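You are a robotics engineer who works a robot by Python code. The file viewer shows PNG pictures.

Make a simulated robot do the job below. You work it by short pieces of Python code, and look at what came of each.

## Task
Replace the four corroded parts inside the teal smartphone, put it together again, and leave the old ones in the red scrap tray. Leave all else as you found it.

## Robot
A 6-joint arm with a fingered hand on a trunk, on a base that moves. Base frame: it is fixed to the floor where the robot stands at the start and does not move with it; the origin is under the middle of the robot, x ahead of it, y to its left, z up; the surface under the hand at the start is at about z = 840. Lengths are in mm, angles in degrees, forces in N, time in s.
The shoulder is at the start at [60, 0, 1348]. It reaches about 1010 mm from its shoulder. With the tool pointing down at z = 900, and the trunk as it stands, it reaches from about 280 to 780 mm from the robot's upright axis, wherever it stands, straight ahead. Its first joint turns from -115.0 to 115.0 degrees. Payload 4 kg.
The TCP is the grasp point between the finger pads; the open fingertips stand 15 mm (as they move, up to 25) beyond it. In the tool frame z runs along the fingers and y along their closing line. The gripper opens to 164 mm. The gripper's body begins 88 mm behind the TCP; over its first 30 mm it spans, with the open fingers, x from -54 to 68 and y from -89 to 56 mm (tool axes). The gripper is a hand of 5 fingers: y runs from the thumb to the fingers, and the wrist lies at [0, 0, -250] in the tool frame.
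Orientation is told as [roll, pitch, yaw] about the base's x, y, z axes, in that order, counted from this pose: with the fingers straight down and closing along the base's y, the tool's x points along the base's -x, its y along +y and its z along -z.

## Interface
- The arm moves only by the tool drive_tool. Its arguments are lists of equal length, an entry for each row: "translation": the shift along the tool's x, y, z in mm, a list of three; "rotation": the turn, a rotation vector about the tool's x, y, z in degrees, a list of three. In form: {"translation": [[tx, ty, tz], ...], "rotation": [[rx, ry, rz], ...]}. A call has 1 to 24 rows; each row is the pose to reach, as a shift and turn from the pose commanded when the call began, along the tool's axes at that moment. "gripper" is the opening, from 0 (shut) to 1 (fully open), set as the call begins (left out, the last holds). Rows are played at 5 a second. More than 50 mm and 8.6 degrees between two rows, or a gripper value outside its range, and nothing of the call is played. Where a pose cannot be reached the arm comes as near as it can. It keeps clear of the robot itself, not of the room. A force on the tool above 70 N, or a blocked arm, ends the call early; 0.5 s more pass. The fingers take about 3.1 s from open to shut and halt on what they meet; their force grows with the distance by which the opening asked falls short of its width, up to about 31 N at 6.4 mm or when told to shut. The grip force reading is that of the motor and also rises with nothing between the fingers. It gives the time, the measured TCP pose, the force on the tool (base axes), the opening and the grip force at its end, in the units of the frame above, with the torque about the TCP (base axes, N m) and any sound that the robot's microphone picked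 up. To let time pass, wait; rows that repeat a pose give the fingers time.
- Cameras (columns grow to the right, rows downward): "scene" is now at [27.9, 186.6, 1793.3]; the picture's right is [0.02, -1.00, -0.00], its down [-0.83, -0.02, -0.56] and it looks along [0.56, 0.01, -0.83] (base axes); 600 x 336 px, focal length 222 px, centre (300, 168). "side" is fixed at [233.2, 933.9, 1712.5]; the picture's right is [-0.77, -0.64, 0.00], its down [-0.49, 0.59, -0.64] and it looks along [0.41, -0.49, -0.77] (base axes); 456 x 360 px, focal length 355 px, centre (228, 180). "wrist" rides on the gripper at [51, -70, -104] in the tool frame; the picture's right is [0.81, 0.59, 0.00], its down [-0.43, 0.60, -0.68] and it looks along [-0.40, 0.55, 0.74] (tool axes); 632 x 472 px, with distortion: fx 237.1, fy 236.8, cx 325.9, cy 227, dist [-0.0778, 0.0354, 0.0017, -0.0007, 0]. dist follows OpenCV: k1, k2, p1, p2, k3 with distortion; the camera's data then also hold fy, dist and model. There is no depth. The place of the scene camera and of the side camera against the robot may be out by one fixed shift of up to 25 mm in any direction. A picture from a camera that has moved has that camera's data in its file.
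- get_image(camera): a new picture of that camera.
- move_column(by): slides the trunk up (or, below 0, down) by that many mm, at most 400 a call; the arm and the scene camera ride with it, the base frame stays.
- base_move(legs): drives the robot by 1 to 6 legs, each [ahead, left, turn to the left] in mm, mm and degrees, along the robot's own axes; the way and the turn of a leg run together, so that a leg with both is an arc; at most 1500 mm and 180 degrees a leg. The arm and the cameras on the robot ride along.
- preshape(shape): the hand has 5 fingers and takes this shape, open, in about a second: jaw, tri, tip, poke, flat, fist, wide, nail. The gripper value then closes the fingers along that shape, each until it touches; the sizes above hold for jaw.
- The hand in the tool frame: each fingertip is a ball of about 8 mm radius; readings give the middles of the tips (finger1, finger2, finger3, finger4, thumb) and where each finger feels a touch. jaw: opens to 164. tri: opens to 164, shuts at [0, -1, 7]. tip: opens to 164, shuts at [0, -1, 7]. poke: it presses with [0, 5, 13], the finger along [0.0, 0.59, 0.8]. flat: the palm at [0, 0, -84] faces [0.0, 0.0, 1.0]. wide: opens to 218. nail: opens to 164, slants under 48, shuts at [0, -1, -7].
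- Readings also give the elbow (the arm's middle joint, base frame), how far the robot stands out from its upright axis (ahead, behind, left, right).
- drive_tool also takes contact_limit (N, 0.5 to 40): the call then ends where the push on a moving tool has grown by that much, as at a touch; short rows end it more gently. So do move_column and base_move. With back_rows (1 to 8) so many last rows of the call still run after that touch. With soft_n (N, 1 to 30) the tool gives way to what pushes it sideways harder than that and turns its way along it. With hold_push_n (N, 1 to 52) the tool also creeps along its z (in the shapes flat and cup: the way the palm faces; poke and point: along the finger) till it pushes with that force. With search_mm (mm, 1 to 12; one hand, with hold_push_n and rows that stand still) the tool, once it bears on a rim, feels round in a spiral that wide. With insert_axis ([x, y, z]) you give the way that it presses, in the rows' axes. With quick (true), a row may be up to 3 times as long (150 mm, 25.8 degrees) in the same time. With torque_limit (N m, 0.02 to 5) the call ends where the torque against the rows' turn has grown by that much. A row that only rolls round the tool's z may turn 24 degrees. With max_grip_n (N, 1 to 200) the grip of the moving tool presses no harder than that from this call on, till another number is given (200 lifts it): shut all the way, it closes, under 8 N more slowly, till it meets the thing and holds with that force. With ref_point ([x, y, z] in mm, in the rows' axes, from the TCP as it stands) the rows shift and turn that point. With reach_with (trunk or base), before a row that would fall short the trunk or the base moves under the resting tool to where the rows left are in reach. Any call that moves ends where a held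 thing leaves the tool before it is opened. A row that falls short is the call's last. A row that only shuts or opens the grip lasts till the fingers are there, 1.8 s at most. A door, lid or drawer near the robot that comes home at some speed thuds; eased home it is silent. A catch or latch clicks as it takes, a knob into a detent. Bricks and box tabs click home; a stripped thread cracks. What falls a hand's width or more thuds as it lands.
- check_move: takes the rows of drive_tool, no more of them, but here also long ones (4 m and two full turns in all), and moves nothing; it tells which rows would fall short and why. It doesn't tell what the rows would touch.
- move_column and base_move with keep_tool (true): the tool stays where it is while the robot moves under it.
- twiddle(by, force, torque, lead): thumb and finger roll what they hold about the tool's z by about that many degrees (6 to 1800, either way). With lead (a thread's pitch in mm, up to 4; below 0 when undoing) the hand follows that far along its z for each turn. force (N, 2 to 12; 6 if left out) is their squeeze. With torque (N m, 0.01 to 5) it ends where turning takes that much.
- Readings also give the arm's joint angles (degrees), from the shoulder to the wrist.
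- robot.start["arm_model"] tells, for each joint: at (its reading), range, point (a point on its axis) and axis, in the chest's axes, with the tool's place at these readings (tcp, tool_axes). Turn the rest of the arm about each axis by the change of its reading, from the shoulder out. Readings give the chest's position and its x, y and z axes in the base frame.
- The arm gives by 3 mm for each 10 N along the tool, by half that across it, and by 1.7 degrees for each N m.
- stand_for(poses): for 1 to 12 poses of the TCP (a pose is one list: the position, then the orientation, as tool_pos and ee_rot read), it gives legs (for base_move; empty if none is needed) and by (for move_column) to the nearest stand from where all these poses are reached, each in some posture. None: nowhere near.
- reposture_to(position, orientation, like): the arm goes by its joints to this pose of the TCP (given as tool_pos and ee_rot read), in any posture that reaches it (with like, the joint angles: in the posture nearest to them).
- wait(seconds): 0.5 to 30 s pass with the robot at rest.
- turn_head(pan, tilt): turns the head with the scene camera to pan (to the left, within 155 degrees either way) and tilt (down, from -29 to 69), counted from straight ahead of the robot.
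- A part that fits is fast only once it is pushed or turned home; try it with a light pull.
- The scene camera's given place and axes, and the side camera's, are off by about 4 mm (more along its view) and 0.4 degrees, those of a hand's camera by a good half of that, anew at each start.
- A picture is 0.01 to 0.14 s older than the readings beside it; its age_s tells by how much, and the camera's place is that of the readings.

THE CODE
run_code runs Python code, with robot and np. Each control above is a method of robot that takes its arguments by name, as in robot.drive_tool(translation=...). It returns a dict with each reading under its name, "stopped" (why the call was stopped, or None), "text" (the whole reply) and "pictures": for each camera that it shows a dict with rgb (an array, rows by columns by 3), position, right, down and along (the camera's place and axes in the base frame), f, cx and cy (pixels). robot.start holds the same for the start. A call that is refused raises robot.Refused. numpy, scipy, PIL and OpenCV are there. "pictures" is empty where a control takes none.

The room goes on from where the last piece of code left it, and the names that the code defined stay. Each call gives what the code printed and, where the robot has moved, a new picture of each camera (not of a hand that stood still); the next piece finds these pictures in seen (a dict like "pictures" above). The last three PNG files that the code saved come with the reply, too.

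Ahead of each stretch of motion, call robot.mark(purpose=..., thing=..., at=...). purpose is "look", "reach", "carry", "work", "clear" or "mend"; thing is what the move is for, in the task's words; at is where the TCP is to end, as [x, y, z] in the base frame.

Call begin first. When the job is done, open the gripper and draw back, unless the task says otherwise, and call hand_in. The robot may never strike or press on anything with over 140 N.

Request:
begin()

```text
The code runs in /workdir/runs/start0.
time: 0.0
tool_pos: [415.3, -275.9, 1021.1]
ee_rot: [0.0, 0.1, -0.1]
force: [0.5, -0.3, 0.2]
moment: [-0.05, -0.02, 0.0]
width: 164.2
grasp_force: 0.0
shape: jaw
fingertips: [[84.3, -28.3, 6.9], [53.0, 73.4, 7.3], [-53.3, 73.2, 7.3], [-85.7, -27.4, 6.6], [0.4, -89.8, 6.9]]
joint angles: [37.9, 34.7, 0.0, 118.7, 0.0, 26.5, -127.9]
elbow: [246.5, -143.2, 1613.4]
trunk travel left (down, up): [-876.0, 114.0]
robot x, y, heading: [-2.5, -0.5, -0.1]
stands out: [512.0, 308.0, 308.0, 375.0]
chest position: [1.8, -0.7, 1346.5]
chest axes: [[1.0, 0.0, -0.0011], [0.0, 1.0, 0.0003], [0.0011, -0.0003, 1.0]]
head pan, tilt: [1.1, 55.8]
at 0 s; pictures: scene, wrist, side
```

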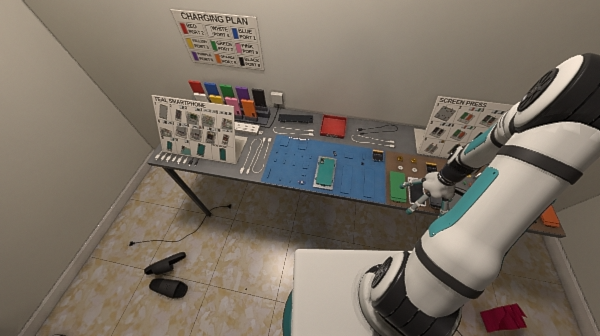

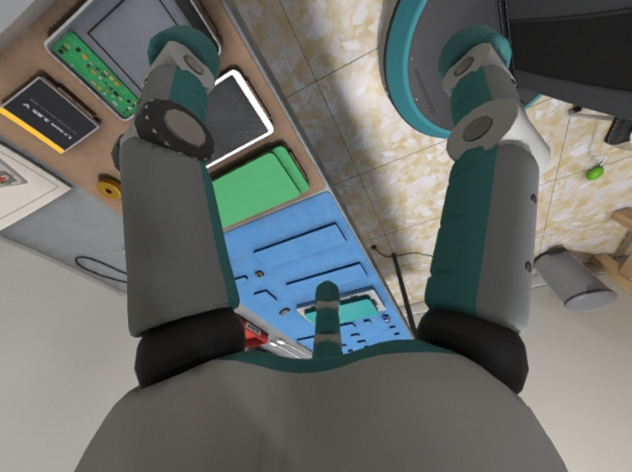

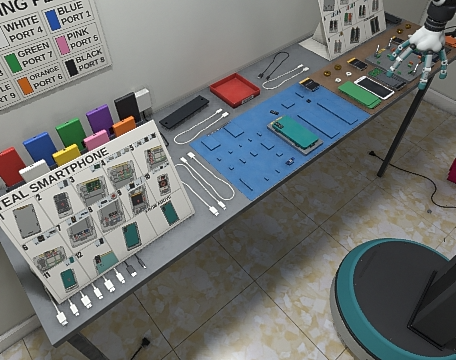

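```python
import numpy as np, cv2
from PIL import Image
print(robot.start.keys())
print(robot.start['arm_model'])
for k,v in robot.start['pictures'].items():
    print(k,{a:(b if a!='rgb' else b.shape) for a,b in v.items()})
def save(img,name,box=None,s=3):
    a=img
    if box: a=img[box[1]:box[3],box[0]:box[2]]
    a=cv2.resize(a,None,fx=s,fy=s,interpolation=cv2.INTER_CUBIC)
    Image.fromarray(a).save(name)
P=robot.start['pictures']
save(P['scene']['rgb'],'a.png',(140,70,440,220),5)
save(P['side']['rgb'],'b.png',(0,120,220,330),6)
save(P['side']['rgb'],'c.png',(170,40,400,230),6)
```

```text
dict_keys(['stopped', 'text', 'time', 'tool_pos', 'ee_rot', 'force', 'moment', 'width', 'grasp_force', 'shape', 'fingertips', 'joint angles', 'elbow', 'trunk travel left (down, up)', 'robot x, y, heading', 'stands out', 'chest position', 'chest axes', 'head pan, tilt', 'pictures', 'arm_model'])
{'at': [37.92, 34.72, 0.0, 118.73, -0.01, 26.54, -127.92], 'range': [[-112.0, 112.0], [-18.0, 155.0], [0.0, 0.0], [2.0, 147.0], [-164.0, 164.0], [-81.0, 81.0], [-172.0, 172.0]], 'point': [[58.6, 0.4, -99.6], [58.5, 0.4, 0.4], [105.9, -36.6, 87.5], [241.9, -142.7, 268.4], [315.1, -199.7, 170.2], [412.3, -275.3, -75.5], [412.4, -275.3, -145.5]], 'axis': [[0.0011, -0.0003, -1.0], [0.6146, 0.7888, 0.0005], [0.0, 0.0, 0.0], [0.6146, 0.7888, 0.0005], [0.3536, -0.275, -0.8941], [0.6145, 0.7889, 0.0004], [0.0012, -0.0004, -1.0]], 'slides': [False, False, False, False, False, False, False], 'tcp': [412.6, -275.4, -325.6], 'tool_axes': [[-1.0, 0.0, -0.0012], [0.0, 1.0, -0.0004], [0.0012, -0.0004, -1.0]]}
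scene {'position': array([  27.9,  186.6, 1793.3]), 'right': array([ 1.950e-02, -9.998e-01, -3.000e-04]), 'down': array([-0.828 , -0.016 , -0.5605]), 'along': array([ 0.5604,  0.0112, -0.8282]), 'f': 222.2, 'cx': 300.0, 'cy': 168.0, 'age_s': 0.019, 'rgb': (336, 600, 3)}
wrist {'position': array([ 364.1, -346.4, 1124.2]), 'right': array([-0.8091,  0.5877,  0.0018]), 'down': array([0.434 , 0.5954, 0.6761]), 'along': array([ 0.3963,  0.5479, -0.7367]), 'f': 237.1, 'cx': 325.9, 'cy': 227.0, 'fy': 236.8, 'dist': array([-0.0778,  0.0354,  0.0017, -0.0007,  0.    ]), 'model': 'radial', 'age_s': 0.021, 'rgb': (472, 632, 3)}
side {'position': array([ 233.2,  933.9, 1712.5]), 'right': array([-0.7724, -0.6351,  0.    ]), 'down': array([-0.4883,  0.5939, -0.6394]), 'along': array([ 0.4061, -0.4939, -0.7689]), 'f': 354.6, 'cx': 228.0, 'cy': 180.0, 'age_s': 0.023, 'rgb': (360, 456, 3)}
at 0 s; pictures: a.png, b.png, c.png
```

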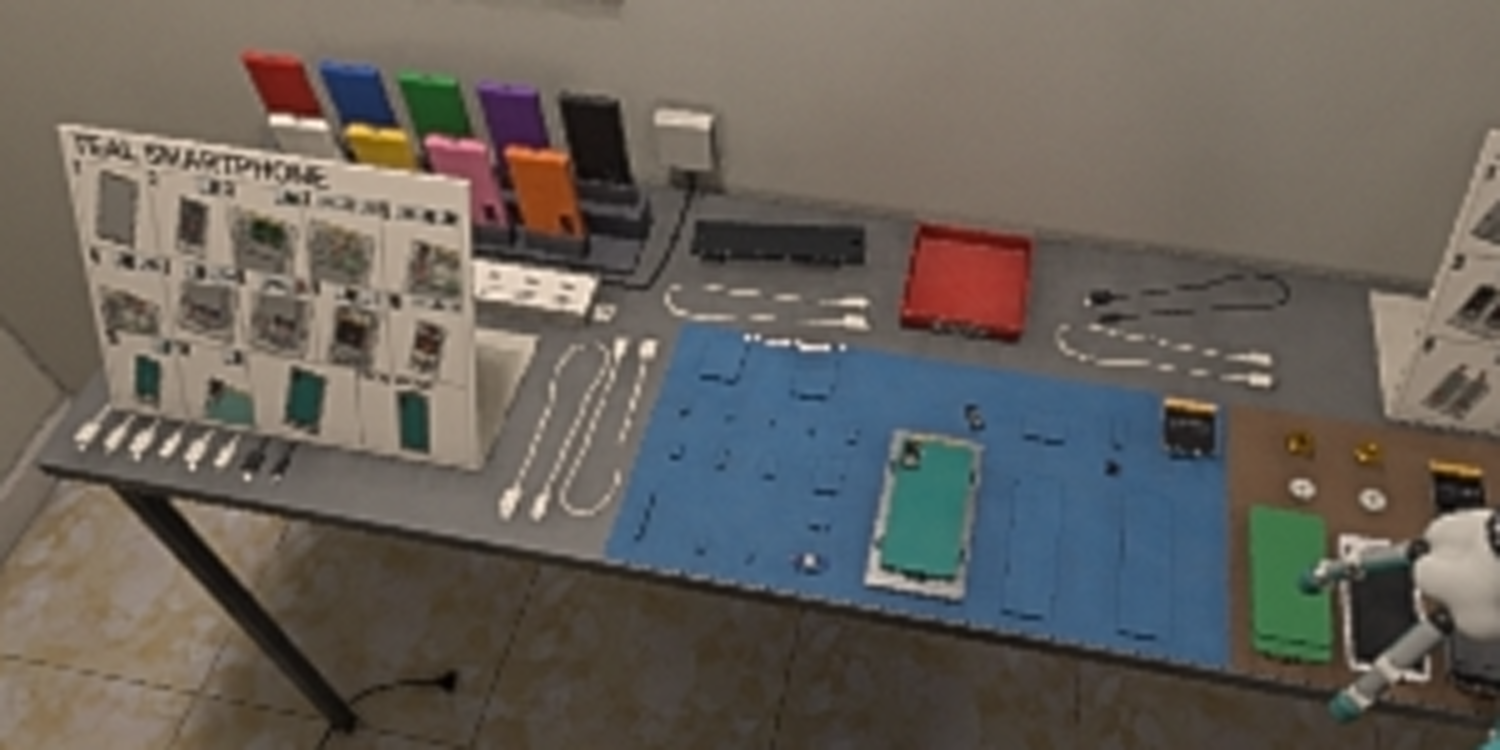

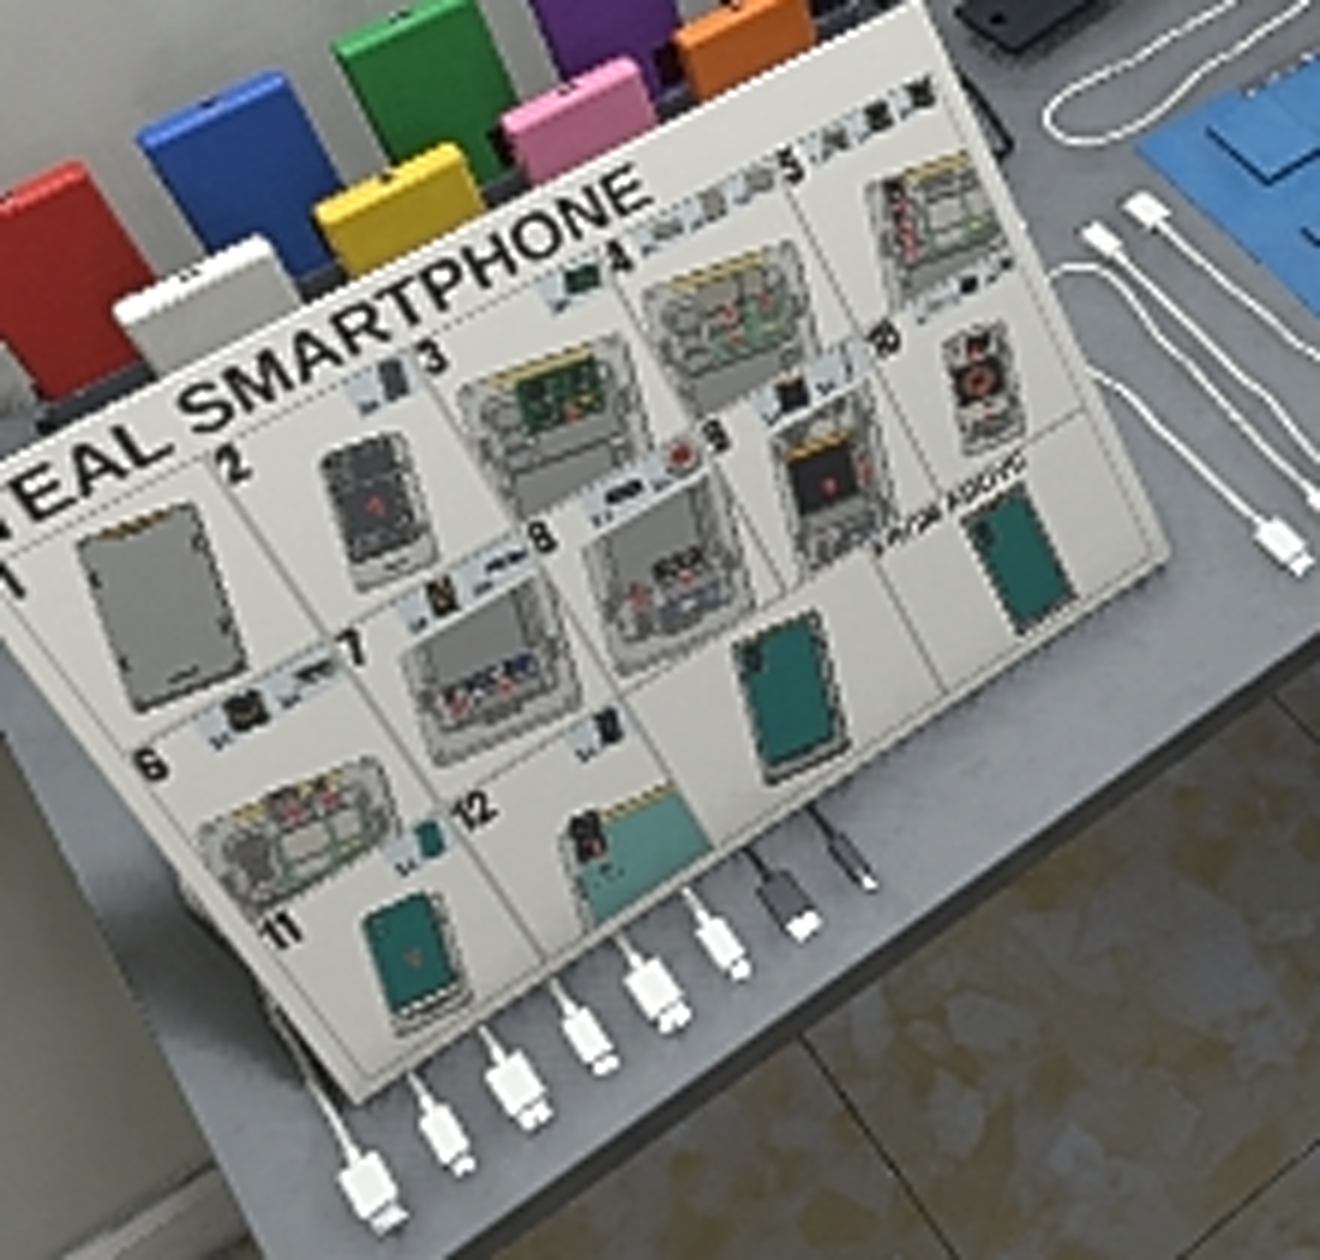

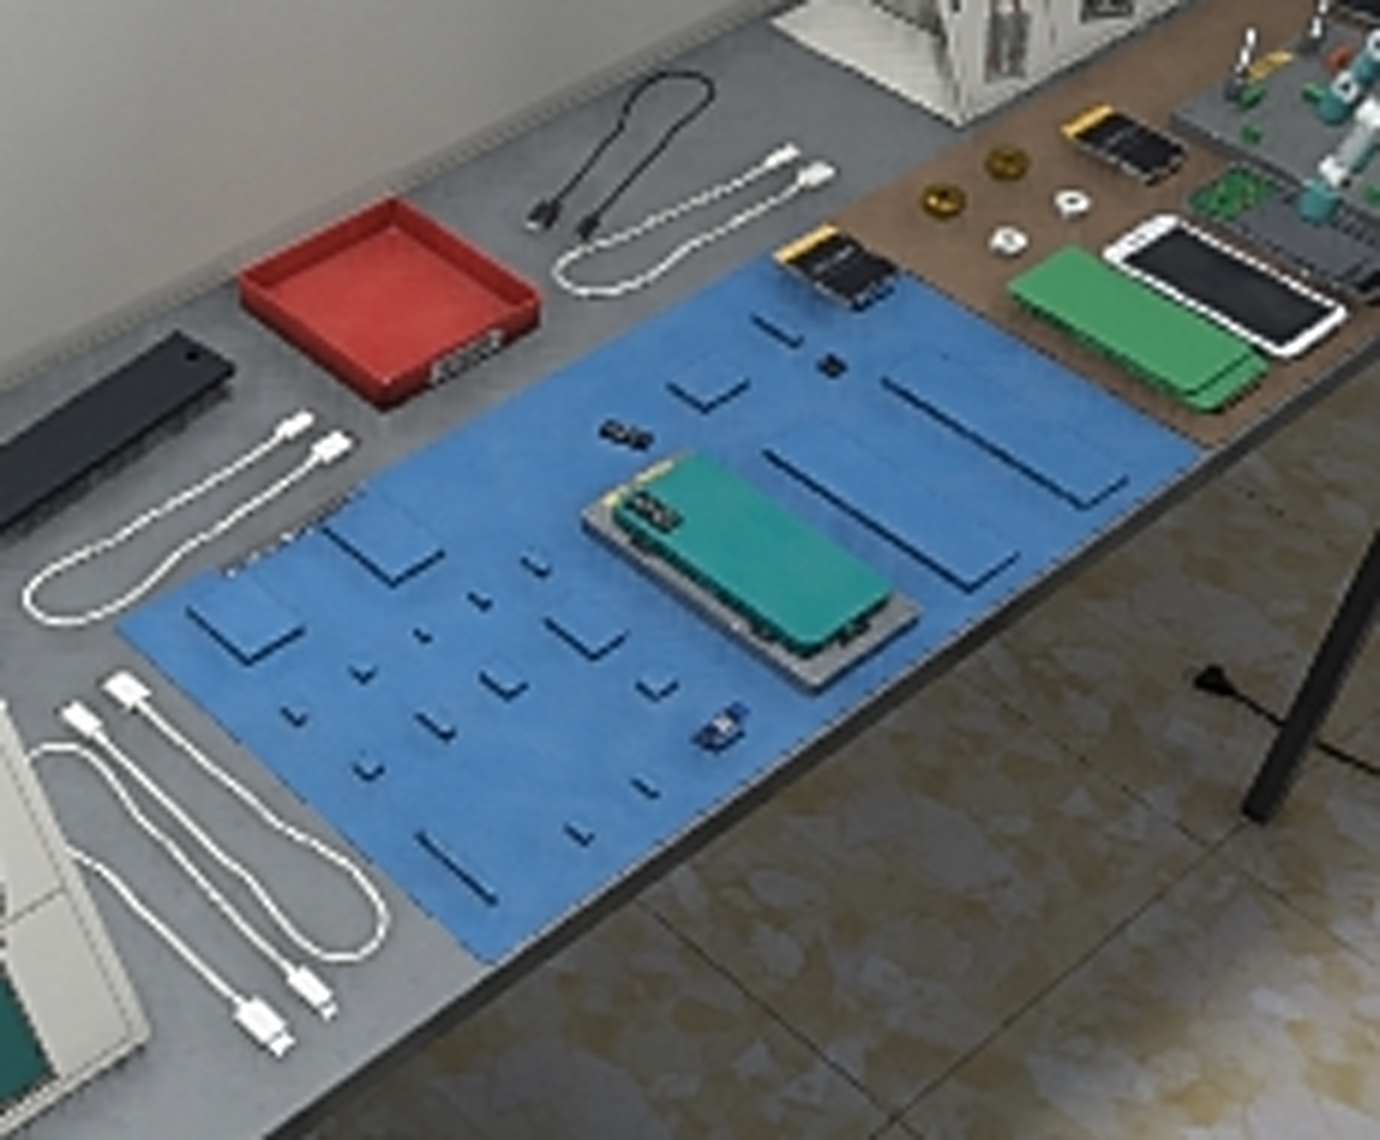

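```python
from scipy.spatial.transform import Rotation as Rot
def proj(c,X):
    X=np.asarray(X,float); d=X-np.asarray(c['position'])
    x=d@c['right']; y=d@c['down']; z=d@c['along']
    x=x/z; y=y/z
    if 'dist' in c and c['dist'] is not None:
        k1,k2,p1,p2,k3=c['dist']; r2=x*x+y*y
        q=1+k1*r2+k2*r2*r2+k3*r2**3
        x,y=x*q+2*p1*x*y+p2*(r2+2*x*x), y*q+p1*(r2+2*y*y)+2*p2*x*y
    u=c['f']*x+c['cx']; v=c.get('fy',c['f'])*y+c['cy']
    u=np.where(z>1,u,-1e4); v=np.where(z>1,v,-1e4)
    return np.stack([u,v],-1)
def ray(c,uv):
    uv=np.asarray(uv,float).reshape(-1,2)
    x=(uv[:,0]-c['cx'])/c['f']; y=(uv[:,1]-c['cy'])/c.get('fy',c['f'])
    if 'dist' in c and c['dist'] is not None:
        k1,k2,p1,p2,k3=c['dist']; x0,y0=x.copy(),y.copy()
        for i in range(30):
            r2=x*x+y*y; q=1+k1*r2+k2*r2*r2+k3*r2**3
            dx=2*p1*x*y+p2*(r2+2*x*x); dy=p1*(r2+2*y*y)+2*p2*x*y
            x=(x0-dx)/q; y=(y0-dy)/q
    d=x[:,None]*c['right']+y[:,None]*c['down']+c['along']
    return d/np.linalg.norm(d,axis=1,keepdims=True)
def onz(c,uv,z):
    d=ray(c,uv); p=np.asarray(c['position'])
    return p+d*((z-p[2])/d[:,2])[:,None]
def tri(obs):
    A=np.zeros((3,3)); b=np.zeros(3)
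    for c,uv in obs:
        d=ray(c,uv)[0]; M=np.eye(3)-np.outer(d,d); A+=M; b+=M@np.asarray(c['position'])
    X=np.linalg.solve(A,b)
    return X,[np.round(proj(c,X)-uv,1) for c,uv in obs]
def ortho(c,z,xr,yr,s=4,grid=0,name=None,interp=cv2.INTER_CUBIC,gain=1.0):
    # picture: up=+x, left=+y
    xs=xr[1]-(np.arange(int((xr[1]-xr[0])*s))+.5)/s; ys=yr[1]-(np.arange(int((yr[1]-yr[0])*s))+.5)/s
    X,Y=np.meshgrid(xs,ys,indexing='ij')
    uv=proj(c,np.stack([X,Y,np.full_like(X,z)],-1)).astype(np.float32)
    im=cv2.remap(c['rgb'],uv[...,0]-PO,uv[...,1]-PO,interp)
    if gain!=1: im=np.clip(255*(im/255.)**(1/gain),0,255).astype(np.uint8)
    if grid:
        im=im.copy()
        for x in range(int(np.ceil(xr[0]/grid))*grid,int(xr[1])+1,grid):
            r=int((xr[1]-x)*s); cv2.line(im,(0,r),(12,r),(255,255,0),1); cv2.putText(im,str(x),(14,r+4),0,0.4,(255,255,0),1)
            for y in range(int(np.ceil(yr[0]/grid))*grid,int(yr[1])+1,grid):
                q=int((yr[1]-y)*s); cv2.circle(im,(q,r),1,(255,0,255),-1)
        for y in range(int(np.ceil(yr[0]/grid))*grid,int(yr[1])+1,grid):
            q=int((yr[1]-y)*s); cv2.line(im,(q,0),(q,12),(255,255,0),1); cv2.putText(im,str(y),(q-12,24),0,0.4,(255,255,0),1)
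    if name: Image.fromarray(im).save(name)
    return im
PO=0.0
sc,sd,wr=P['scene'],P['side'],P['wrist']
for nm,a,b in [('mat near left',(140+607/5,70+555/5),(170+487/6,40+963/6)),('mat far left',(140+685/5,70+322/5),(170+116/6,40+626/6)),('mat near right',(140+1228/5,70+668/5),(170+1208/6,40+450/6)),('blue part',(140+808/5,70+562/5),(170+722/6,40+727/6)),('batt',(140+1189/5,70+428/5),(170+838/6,40+268/6))]:
    print(nm,tri([(sc,a),(sd,b)]), onz(sc,a,840),onz(sd,b,840))
ortho(sc,842,(350,850),(-350,450),1.8,50,'a.png');ortho(sd,842,(350,850),(-350,450),1.8,50,'b.png');ortho(wr,842,(350,850),(-350,450),1.8,50,'c.png');
```

```text
mat near left (array([589.43253919, 390.48208464, 839.70869648]), [array([-0.1,  0.3]), array([-0.3, -0.4])]) [[591.02777936 390.27986986 840.        ]] [[587.68097969 391.41065598 840.        ]]
mat far left (array([899.46574007, 336.18344453, 843.9421088 ]), [array([-0. ,  0.2]), array([-0.1, -0.3])]) [[904.48439853 336.77240174 840.        ]] [[901.19512693 334.08214278 840.        ]]
mat near right (array([ 474.472519  , -199.34813269,  852.81452133]), [array([ 0. , -0.1]), array([0.1, 0.2])]) [[ 479.83272135 -204.3538265   840.        ]] [[ 478.73245979 -216.7858789   840.        ]]
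blue part (array([579.01955657, 189.77041891, 853.87214676]), [array([ 0. , -0.1]), array([0. , 0.1])]) [[586.82964947 189.86815564 840.        ]] [[584.90895707 177.57250765 840.        ]]
batt (array([ 747.12869024, -209.64285167,  858.91379045]), [array([-0., -0.]), array([0., 0.])]) [[ 761.61163036 -217.63875153  840.        ]] [[ 758.5856155  -235.04197133  840.        ]]
at 0 s; pictures: a.png, b.png, c.png
```

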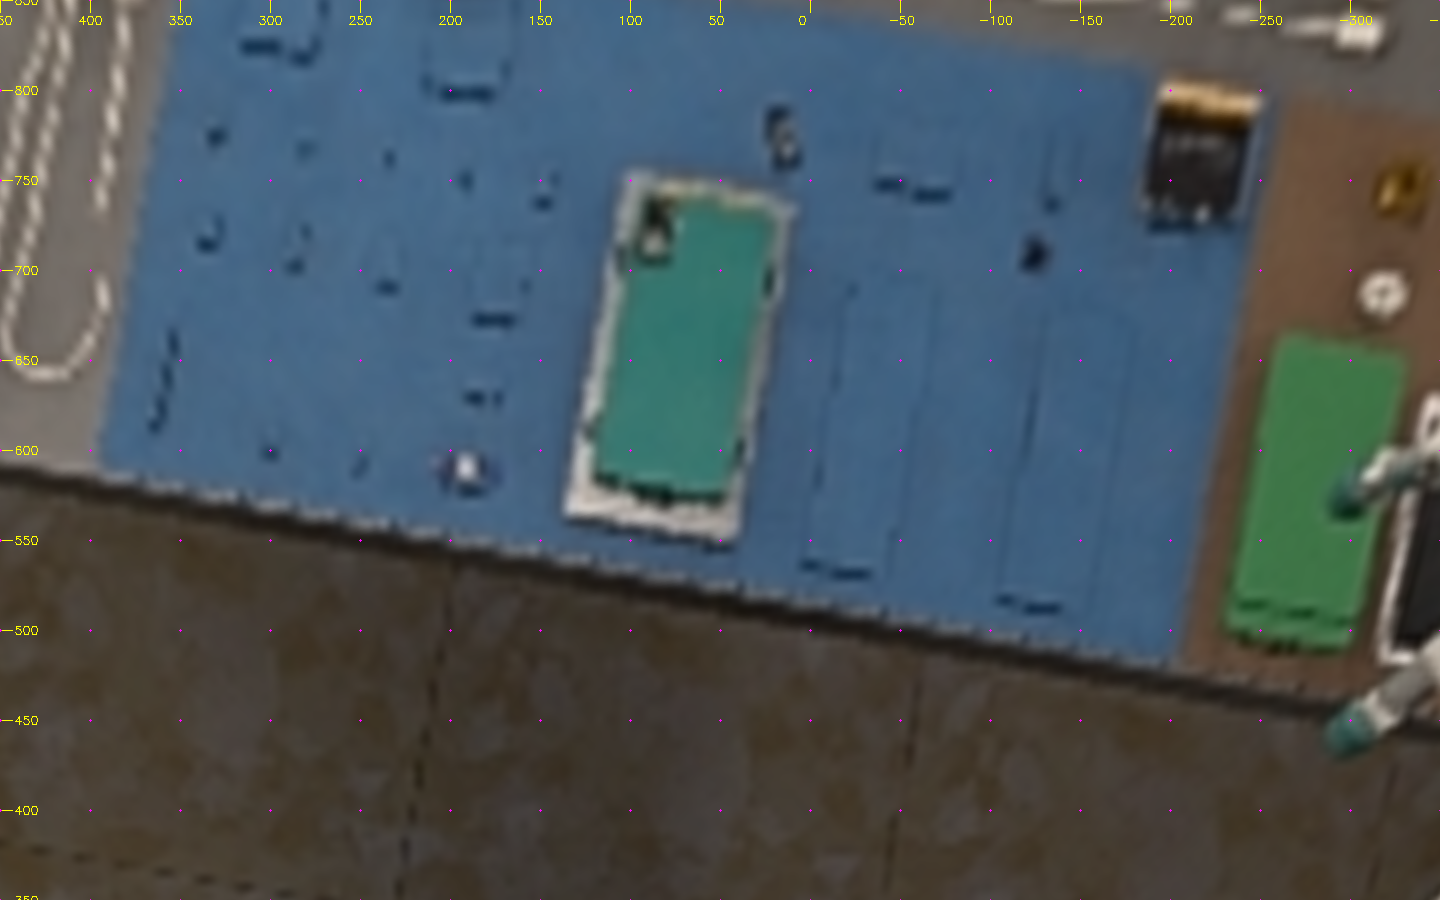

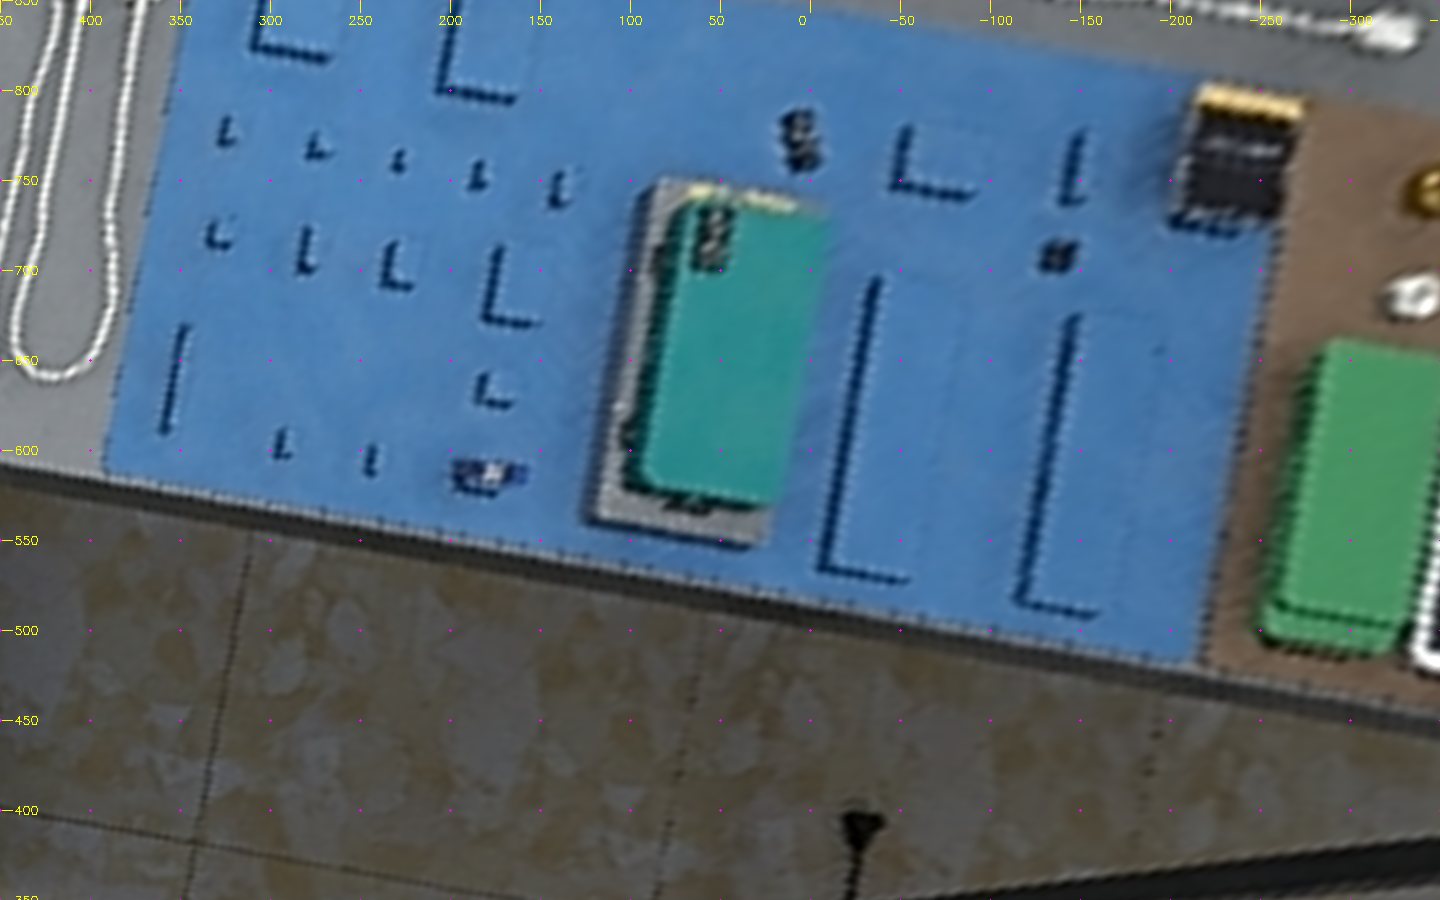

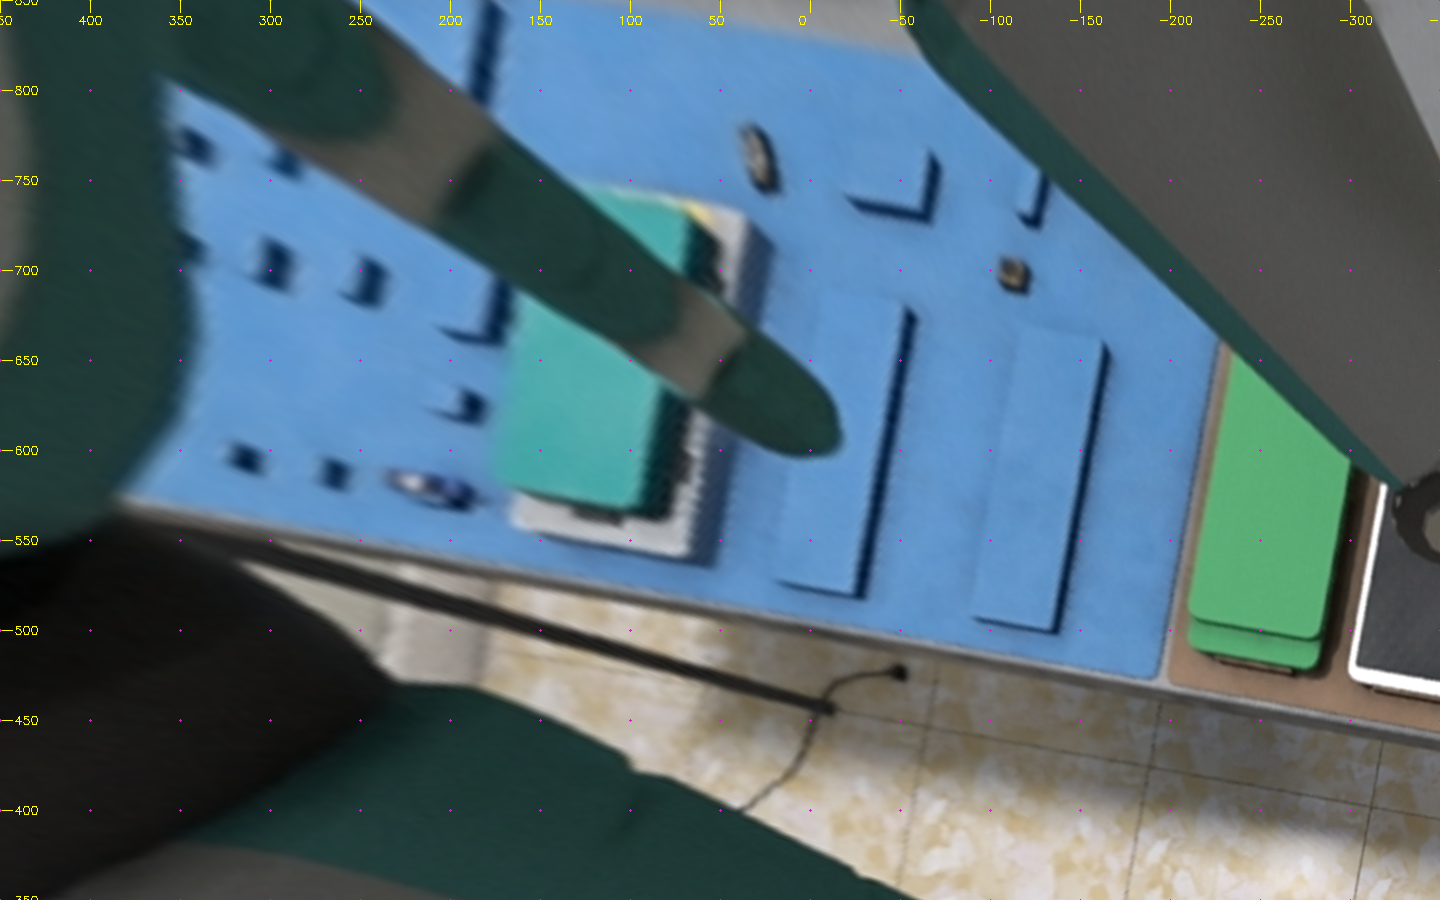

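```python
for nm,a,b in [('tray NL top',(140+901/5,70+318/5),(170+381/6,40+383/6)),('tray FL top',(140+918/5,70+226/5),(170+241/6,40+283/6)),('tray FR top',(140+1034/5,70+237/5),(170+393/6,40+200/6)),('tray NR top',(140+1026/5,70+330/5),(170+540/6,40+300/6)),
  ('guide TR',(140+469/5,70+182/5),(918/6,120+0/6)),('guide BR',(140+478/5,70+470/5),(1165/6,120+555/6)),('guide BL',(140+112/5,70+405/5),(360/6,120+1098/6)),
  ('phone NL',(140+881/5,70+566/5),(170+808/6,40+645/6)),('phone FR',(140+975/5,70+447/5),(170+690/6,40+452/6))]:
    print(nm,tri([(sc,a),(sd,b)]))
for k in ['tool_pos','ee_rot','fingertips']: print(k,robot.start[k])
print(robot.stand_for(poses=[[650,70,870,0,0,-10],[930,10,900,0,0,-10],[585,190,850,0,0,80],[750,-210,850,0,0,-10],[830,290,850,0,0,-10]]))
save(sc['rgb'],'a.png',(250,150,600,336),4)
```

```text
tray NL top (array([898.41372713,  89.10515003, 864.19344304]), [array([ 0.1, -0.7]), array([0.5, 1. ])])
tray FL top (array([1039.43262572,   65.12126   ,  866.57768882]), [array([-0. ,  0.1]), array([-0.1, -0.1])])
tray FR top (array([1020.32148167,  -71.42513506,  868.46153486]), [array([-0. ,  0.2]), array([-0.1, -0.2])])
tray NR top (array([878.41060281, -49.65684264, 862.77762895]), [array([-0. ,  0.1]), array([-0. , -0.1])])
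guide TR (array([ 835.02760771,  509.0440477 , 1101.74722635]), [array([ 0. , -0.1]), array([0.1, 0.2])])
guide BR (array([689.53742422, 536.29474978, 843.77410207]), [array([ 0. , -0.1]), array([0.1, 0.1])])
guide BL (array([760.19353322, 944.85779823, 850.08406645]), [array([-0.1,  0.4]), array([-0.4, -0.7])])
phone NL (array([569.32580617, 119.20551817, 867.48814138]), [array([ 0.1, -0.3]), array([0.2, 0.4])])
phone FR (array([714.79827184,  18.61625722, 864.23605553]), [array([ 0. , -0.1]), array([0.1, 0.2])])
tool_pos [415.3, -275.9, 1021.1]
ee_rot [0.0, 0.1, -0.1]
fingertips [[84.3, -28.3, 6.9], [53.0, 73.4, 7.3], [-53.3, 73.2, 7.3], [-85.7, -27.4, 6.6], [0.4, -89.8, 6.9]]
{'stopped': None, 'text': 'legs: [[300.0, 0.0, 0.0]]\nby: 0.0', 'legs': [[300.0, 0.0, 0.0]], 'by': 0.0, 'pictures': {}}
at 0 s; pictures: scene, wrist, side, a.png
```

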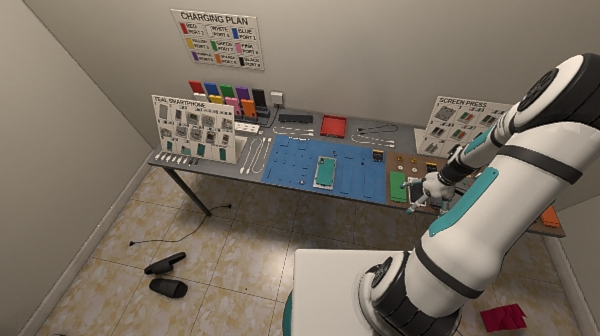

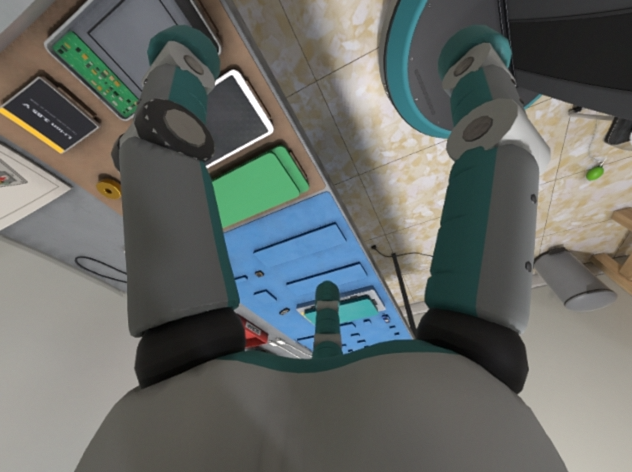

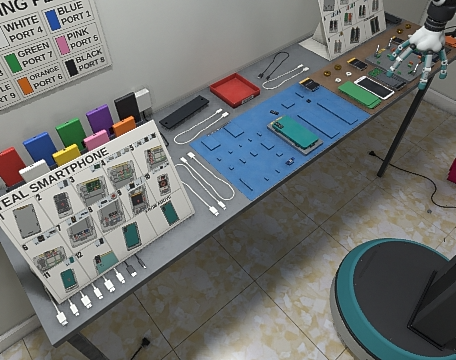

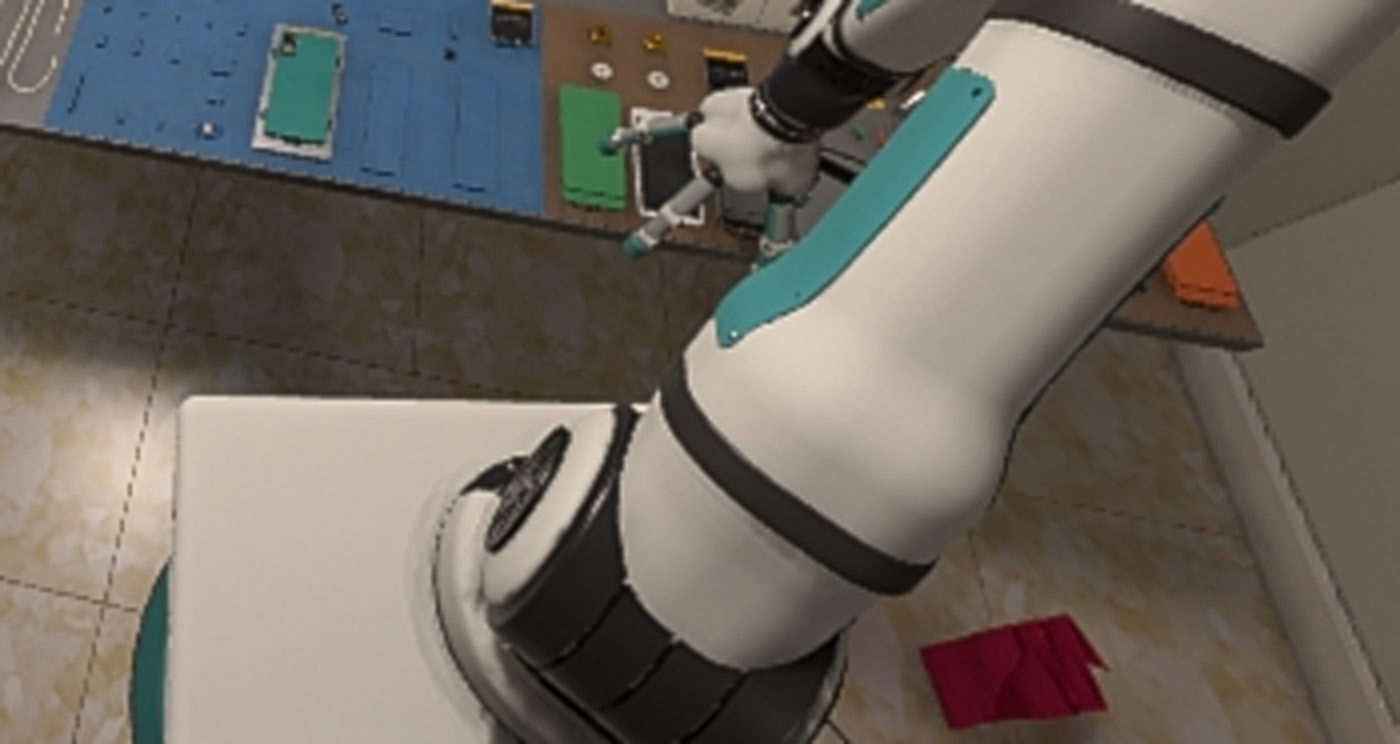

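```python
R0=np.diag([-1.,1,-1])
def Rof(rpy): return Rot.from_euler('xyz',rpy,degrees=True).as_matrix()@R0
ST={'r':robot.start}
LOG=[]
def upd(r,show=True):
    ST['r']=r; LOG.append({k:v for k,v in r.items() if k!='pictures'})
    if show:
        print('t',r.get('time'),'pos',r['tool_pos'],'rot',r['ee_rot'],'F',r['force'],'M',r.get('moment'),'w',r['width'],'g',r['grasp_force'],'stop',r['stopped'])
        for l in r['text'].split('\n'):
            if not any(l.startswith(k) for k in ['time','tool_pos','ee_rot','force:','moment','width','grasp_force','shape','fingertips:','joint angles','elbow','trunk travel','robot x','stands out','chest','head pan']): print('   >',l)
    return r
robot.mark(purpose='reach',thing='teal smartphone',at=[593,-233,1021])
r=upd(robot.base_move(legs=[[221,130,-10]]))
print(r['text'])
```

```text
t 2.4 pos [599.2, -225.9, 1019.8] rot [0.0, 0.3, -9.3] F [0.2, -0.1, 0.4] M [0.02, 0.0, -0.01] w 164.2 g 0.1 stop None
time: 2.4
tool_pos: [599.2, -225.9, 1019.8]
ee_rot: [0.0, 0.3, -9.3]
force: [0.2, -0.1, 0.4]
moment: [0.02, 0.0, -0.01]
width: 164.2
grasp_force: 0.1
shape: jaw
fingertips: [[84.3, -28.3, 6.9], [53.0, 73.4, 7.3], [-53.3, 73.2, 7.3], [-85.7, -27.4, 6.6], [0.4, -89.8, 6.9]]
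joint angles: [37.9, 34.7, 0.0, 118.7, -0.1, 26.6, -127.8]
elbow: [448.6, -65.7, 1617.2]
trunk travel left (down, up): [-875.0, 115.0]
robot x, y, heading: [237.6, 110.8, -9.5]
stands out: [512.0, 336.0, 314.0, 375.0]
chest position: [235.7, 112.5, 1347.2]
chest axes: [[0.9868, -0.1621, -0.0014], [0.1621, 0.9868, 0.0002], [0.0014, -0.0004, 1.0]]
head pan, tilt: [1.1, 55.8]
at 2 s; pictures: scene, wrist, side
```

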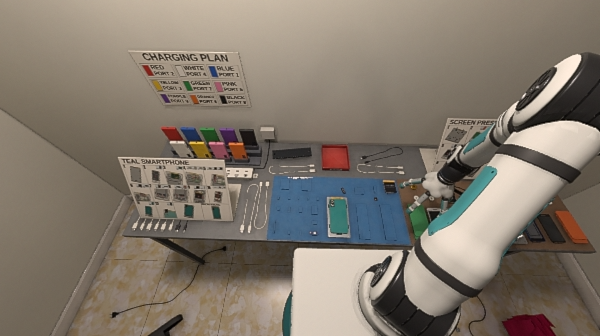

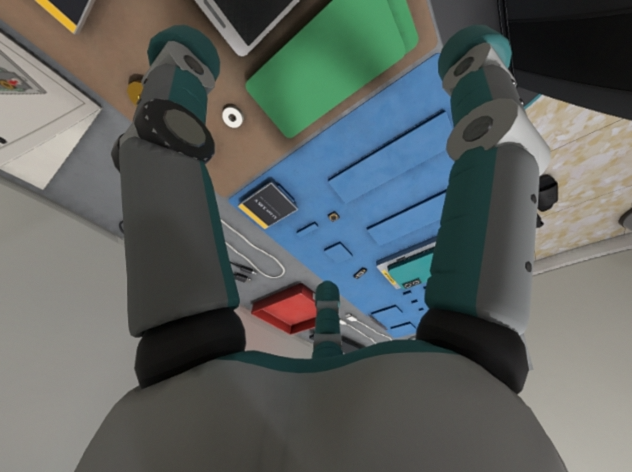

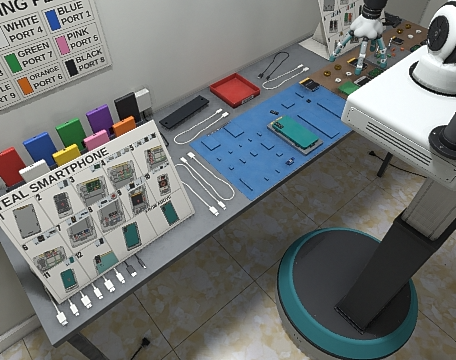

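```python
import pickle
def cur():
    r=ST['r']; return np.array(r['tool_pos'],float),Rof(r['ee_rot'])
CMD={}
CMD['p'],CMD['R']=cur()
def rows_for(wps,p0,Rc,step=30.,rstep=7.,ease=True,minrows=1):
    # wps: list of (pos,R) ; smooth polyline -> rows relative to (p0,Rc)
    pts=[(p0,Rc)]+[(np.asarray(p,float),R) for p,R in wps]
    L=[]
    for (a,Ra),(b,Rb) in zip(pts[:-1],pts[1:]):
        L.append(max(np.linalg.norm(b-a)/step,np.degrees(Rot.from_matrix(Ra.T@Rb).magnitude())/rstep,1e-6))
    T=sum(L); cum=np.r_[0,np.cumsum(L)]
    n=max(minrows,int(np.ceil(T*(1.25 if ease and T>2 else 1))))
    n=min(n,24)
    s=np.arange(1,n+1)/n
    if ease and n>3: s=0.55*s+0.45*(0.5-0.5*np.cos(np.pi*s))
    tr=[];ro=[]
    for t in s*T:
        i=min(np.searchsorted(cum,t,side='left')-1,len(L)-1); i=max(i,0); f=min((t-cum[i])/L[i],1)
        (a,Ra),(b,Rb)=pts[i],pts[i+1]
        p=a+(b-a)*f; R=Ra@Rot.from_rotvec(Rot.from_matrix(Ra.T@Rb).as_rotvec()*f).as_matrix()
        tr.append((Rc.T@(p-p0)).round(3).tolist()); ro.append(np.degrees(Rot.from_matrix(Rc.T@R).as_rotvec()).round(3).tolist())
    return tr,ro
def Ry(yaw): return Rof([0,0,yaw])
def go(wps,w=None,step=30.,rstep=7.,ease=True,minrows=1,hold=0,show=True,check=False,**kw):
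    p0,Rc=cur()
    wps=[(np.asarray(p,float),(Ry(y) if np.isscalar(y) else (Rc if y is None else y))) for p,y in wps]
    tr,ro=rows_for(wps,p0,Rc,step,rstep,ease,minrows)
    tr+= [tr[-1]]*hold; ro+=[ro[-1]]*hold
    if check: return robot.check_move(translation=tr,rotation=ro)['text']
    if w is not None: kw['gripper']=float(np.clip(w/164.,0,1))
    return upd(robot.drive_tool(translation=tr,rotation=ro,**kw),show)
PICS={}
def snap(name,cam='wrist'):
    g=robot.get_image(camera=cam)
    c=g['pictures'][cam]; c=dict(c); c['tool_pos']=ST['r']['tool_pos']; c['ee_rot']=ST['r']['ee_rot']; c['tips']=ST['r']['fingertips']
    PICS[name]=c; return c
PICS['w0']=dict(P['wrist']); snap('w1'); snap('s1','scene')
robot.mark(purpose='reach',thing='teal smartphone',at=[680,-120,965])
r=upd(robot.preshape(shape='nail')); print(r['fingertips'])
print(go([([680,-120,965],-10)],check=True))
r=go([([680,-120,965],-10)],w=60); print(r['fingertips'])
c=snap('w2'); save(c['rgb'],'a.png',None,2)
```

```text
t 3.3 pos [598.8, -225.9, 1019.9] rot [0.0, 0.2, -9.3] F [-0.1, -0.3, -0.3] M [0.0, 0.0, 0.02] w 164.2 g 0.1 stop None
[[112.3, -35.3, -10.3], [53.0, 73.4, 7.3], [-53.3, 73.2, 7.3], [-111.6, -36.0, -9.8], [0.4, -89.8, 6.9]]
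every row is in reach
fingertips at the last pose, as now bent (base frame): [[562.0, -136.0, 976.0], [639.0, -39.0, 959.0], [744.0, -57.0, 959.0], [783.0, -175.0, 977.0], [663.0, -208.0, 959.0]]
t 5.9 pos [679.9, -119.0, 966.4] rot [-0.2, -0.1, -9.8] F [0.4, 0.1, 0.0] M [-0.01, 0.01, -0.01] w 58.9 g 0.1 stop None
   > joints allow a turn about the tool's z of: [280.0, -60.0]
[[109.3, -36.6, -8.5], [20.1, 27.1, -2.9], [-20.0, 27.4, -1.5], [-109.8, -35.7, -8.1], [0.3, -33.3, 0.4]]
at 6 s; pictures: scene, wrist, side, a.png
```

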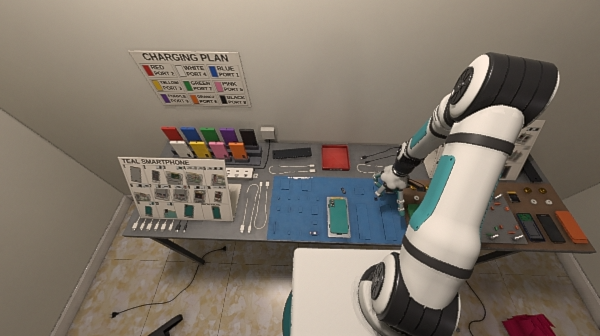

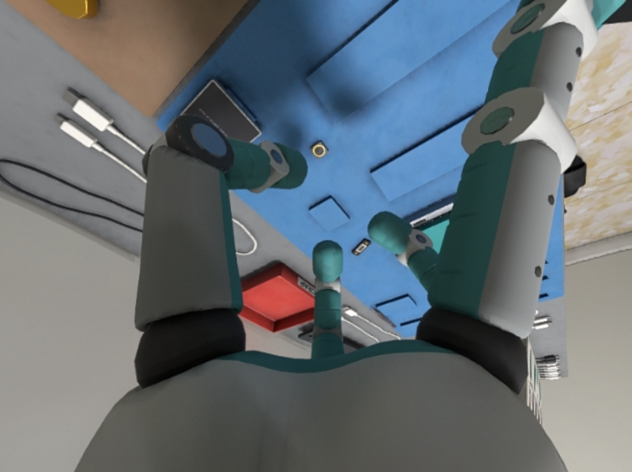

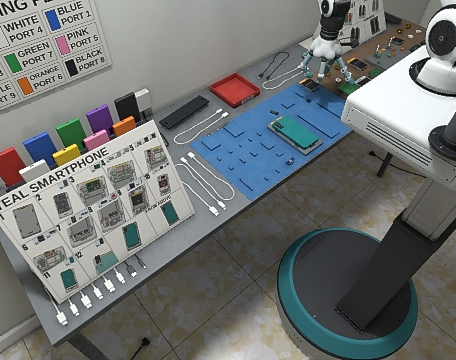

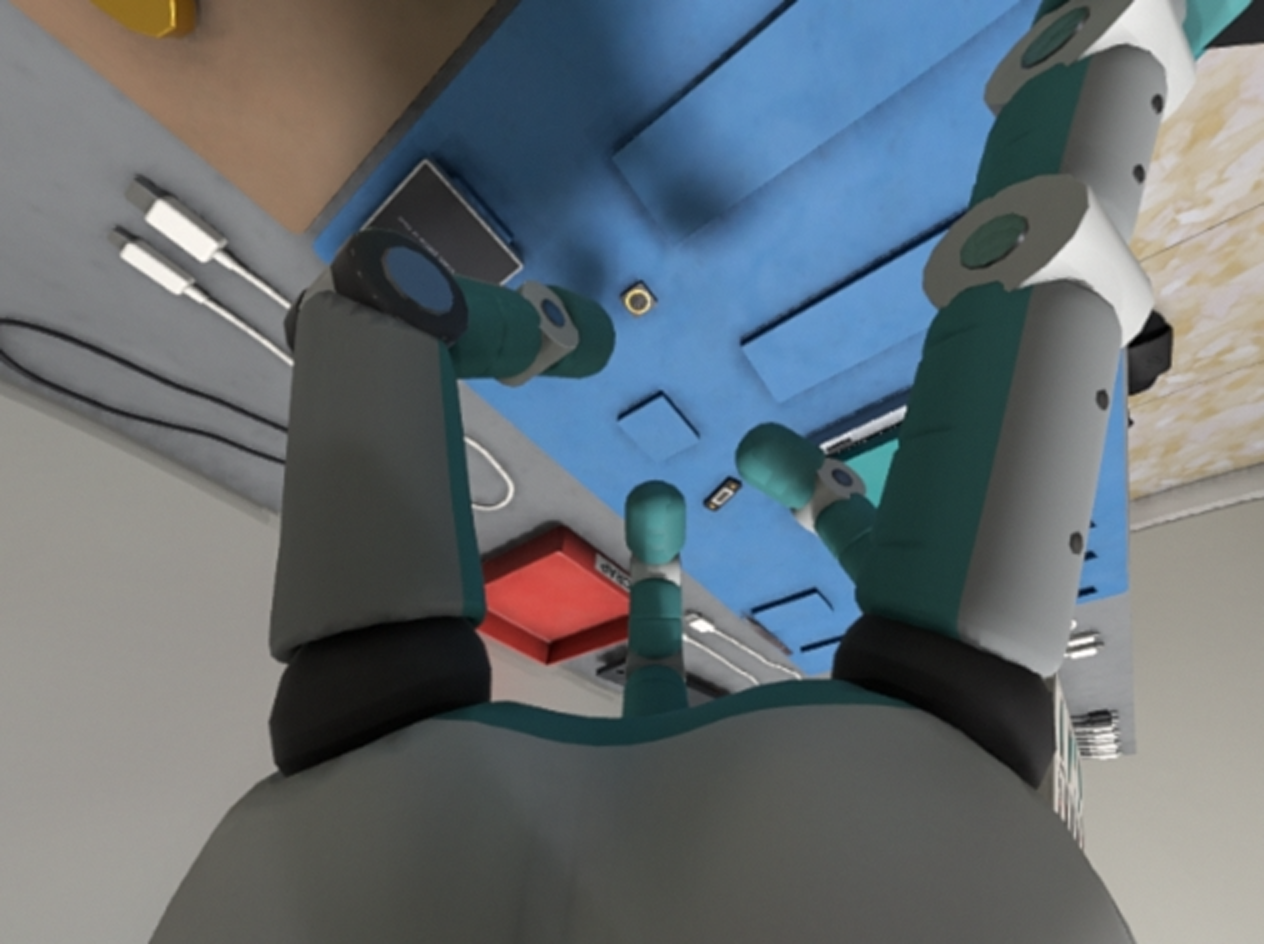

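```python
robot.mark(purpose='reach',thing='camera cover of the teal smartphone',at=[700,92,930])
r=go([([700,92,930],-10)]); print(r['fingertips'])
c=snap('w3'); save(c['rgb'],'a.png',(160,0,480,300),4)
ortho(c,866,(550,780),(-10,160),5,10,'b.png');
ortho(PICS['w2'],846,(680,800),(-260,60),4,10,'c.png');
```

```text
t 8.4 pos [702.7, 90.6, 931.4] rot [0.1, -0.1, -10.5] F [-0.6, 0.4, -0.2] M [0.0, -0.01, 0.0] w 59.7 g 0.0 stop None
   > joints allow a turn about the tool's z of: [250.0, -90.0]
[[112.7, -35.4, -10.6], [21.6, 31.8, -0.3], [-20.9, 31.1, 0.0], [-112.4, -35.5, -10.9], [0.6, -37.9, 0.3]]
at 8 s; pictures: scene, wrist, side, a.png, b.png, c.png
```

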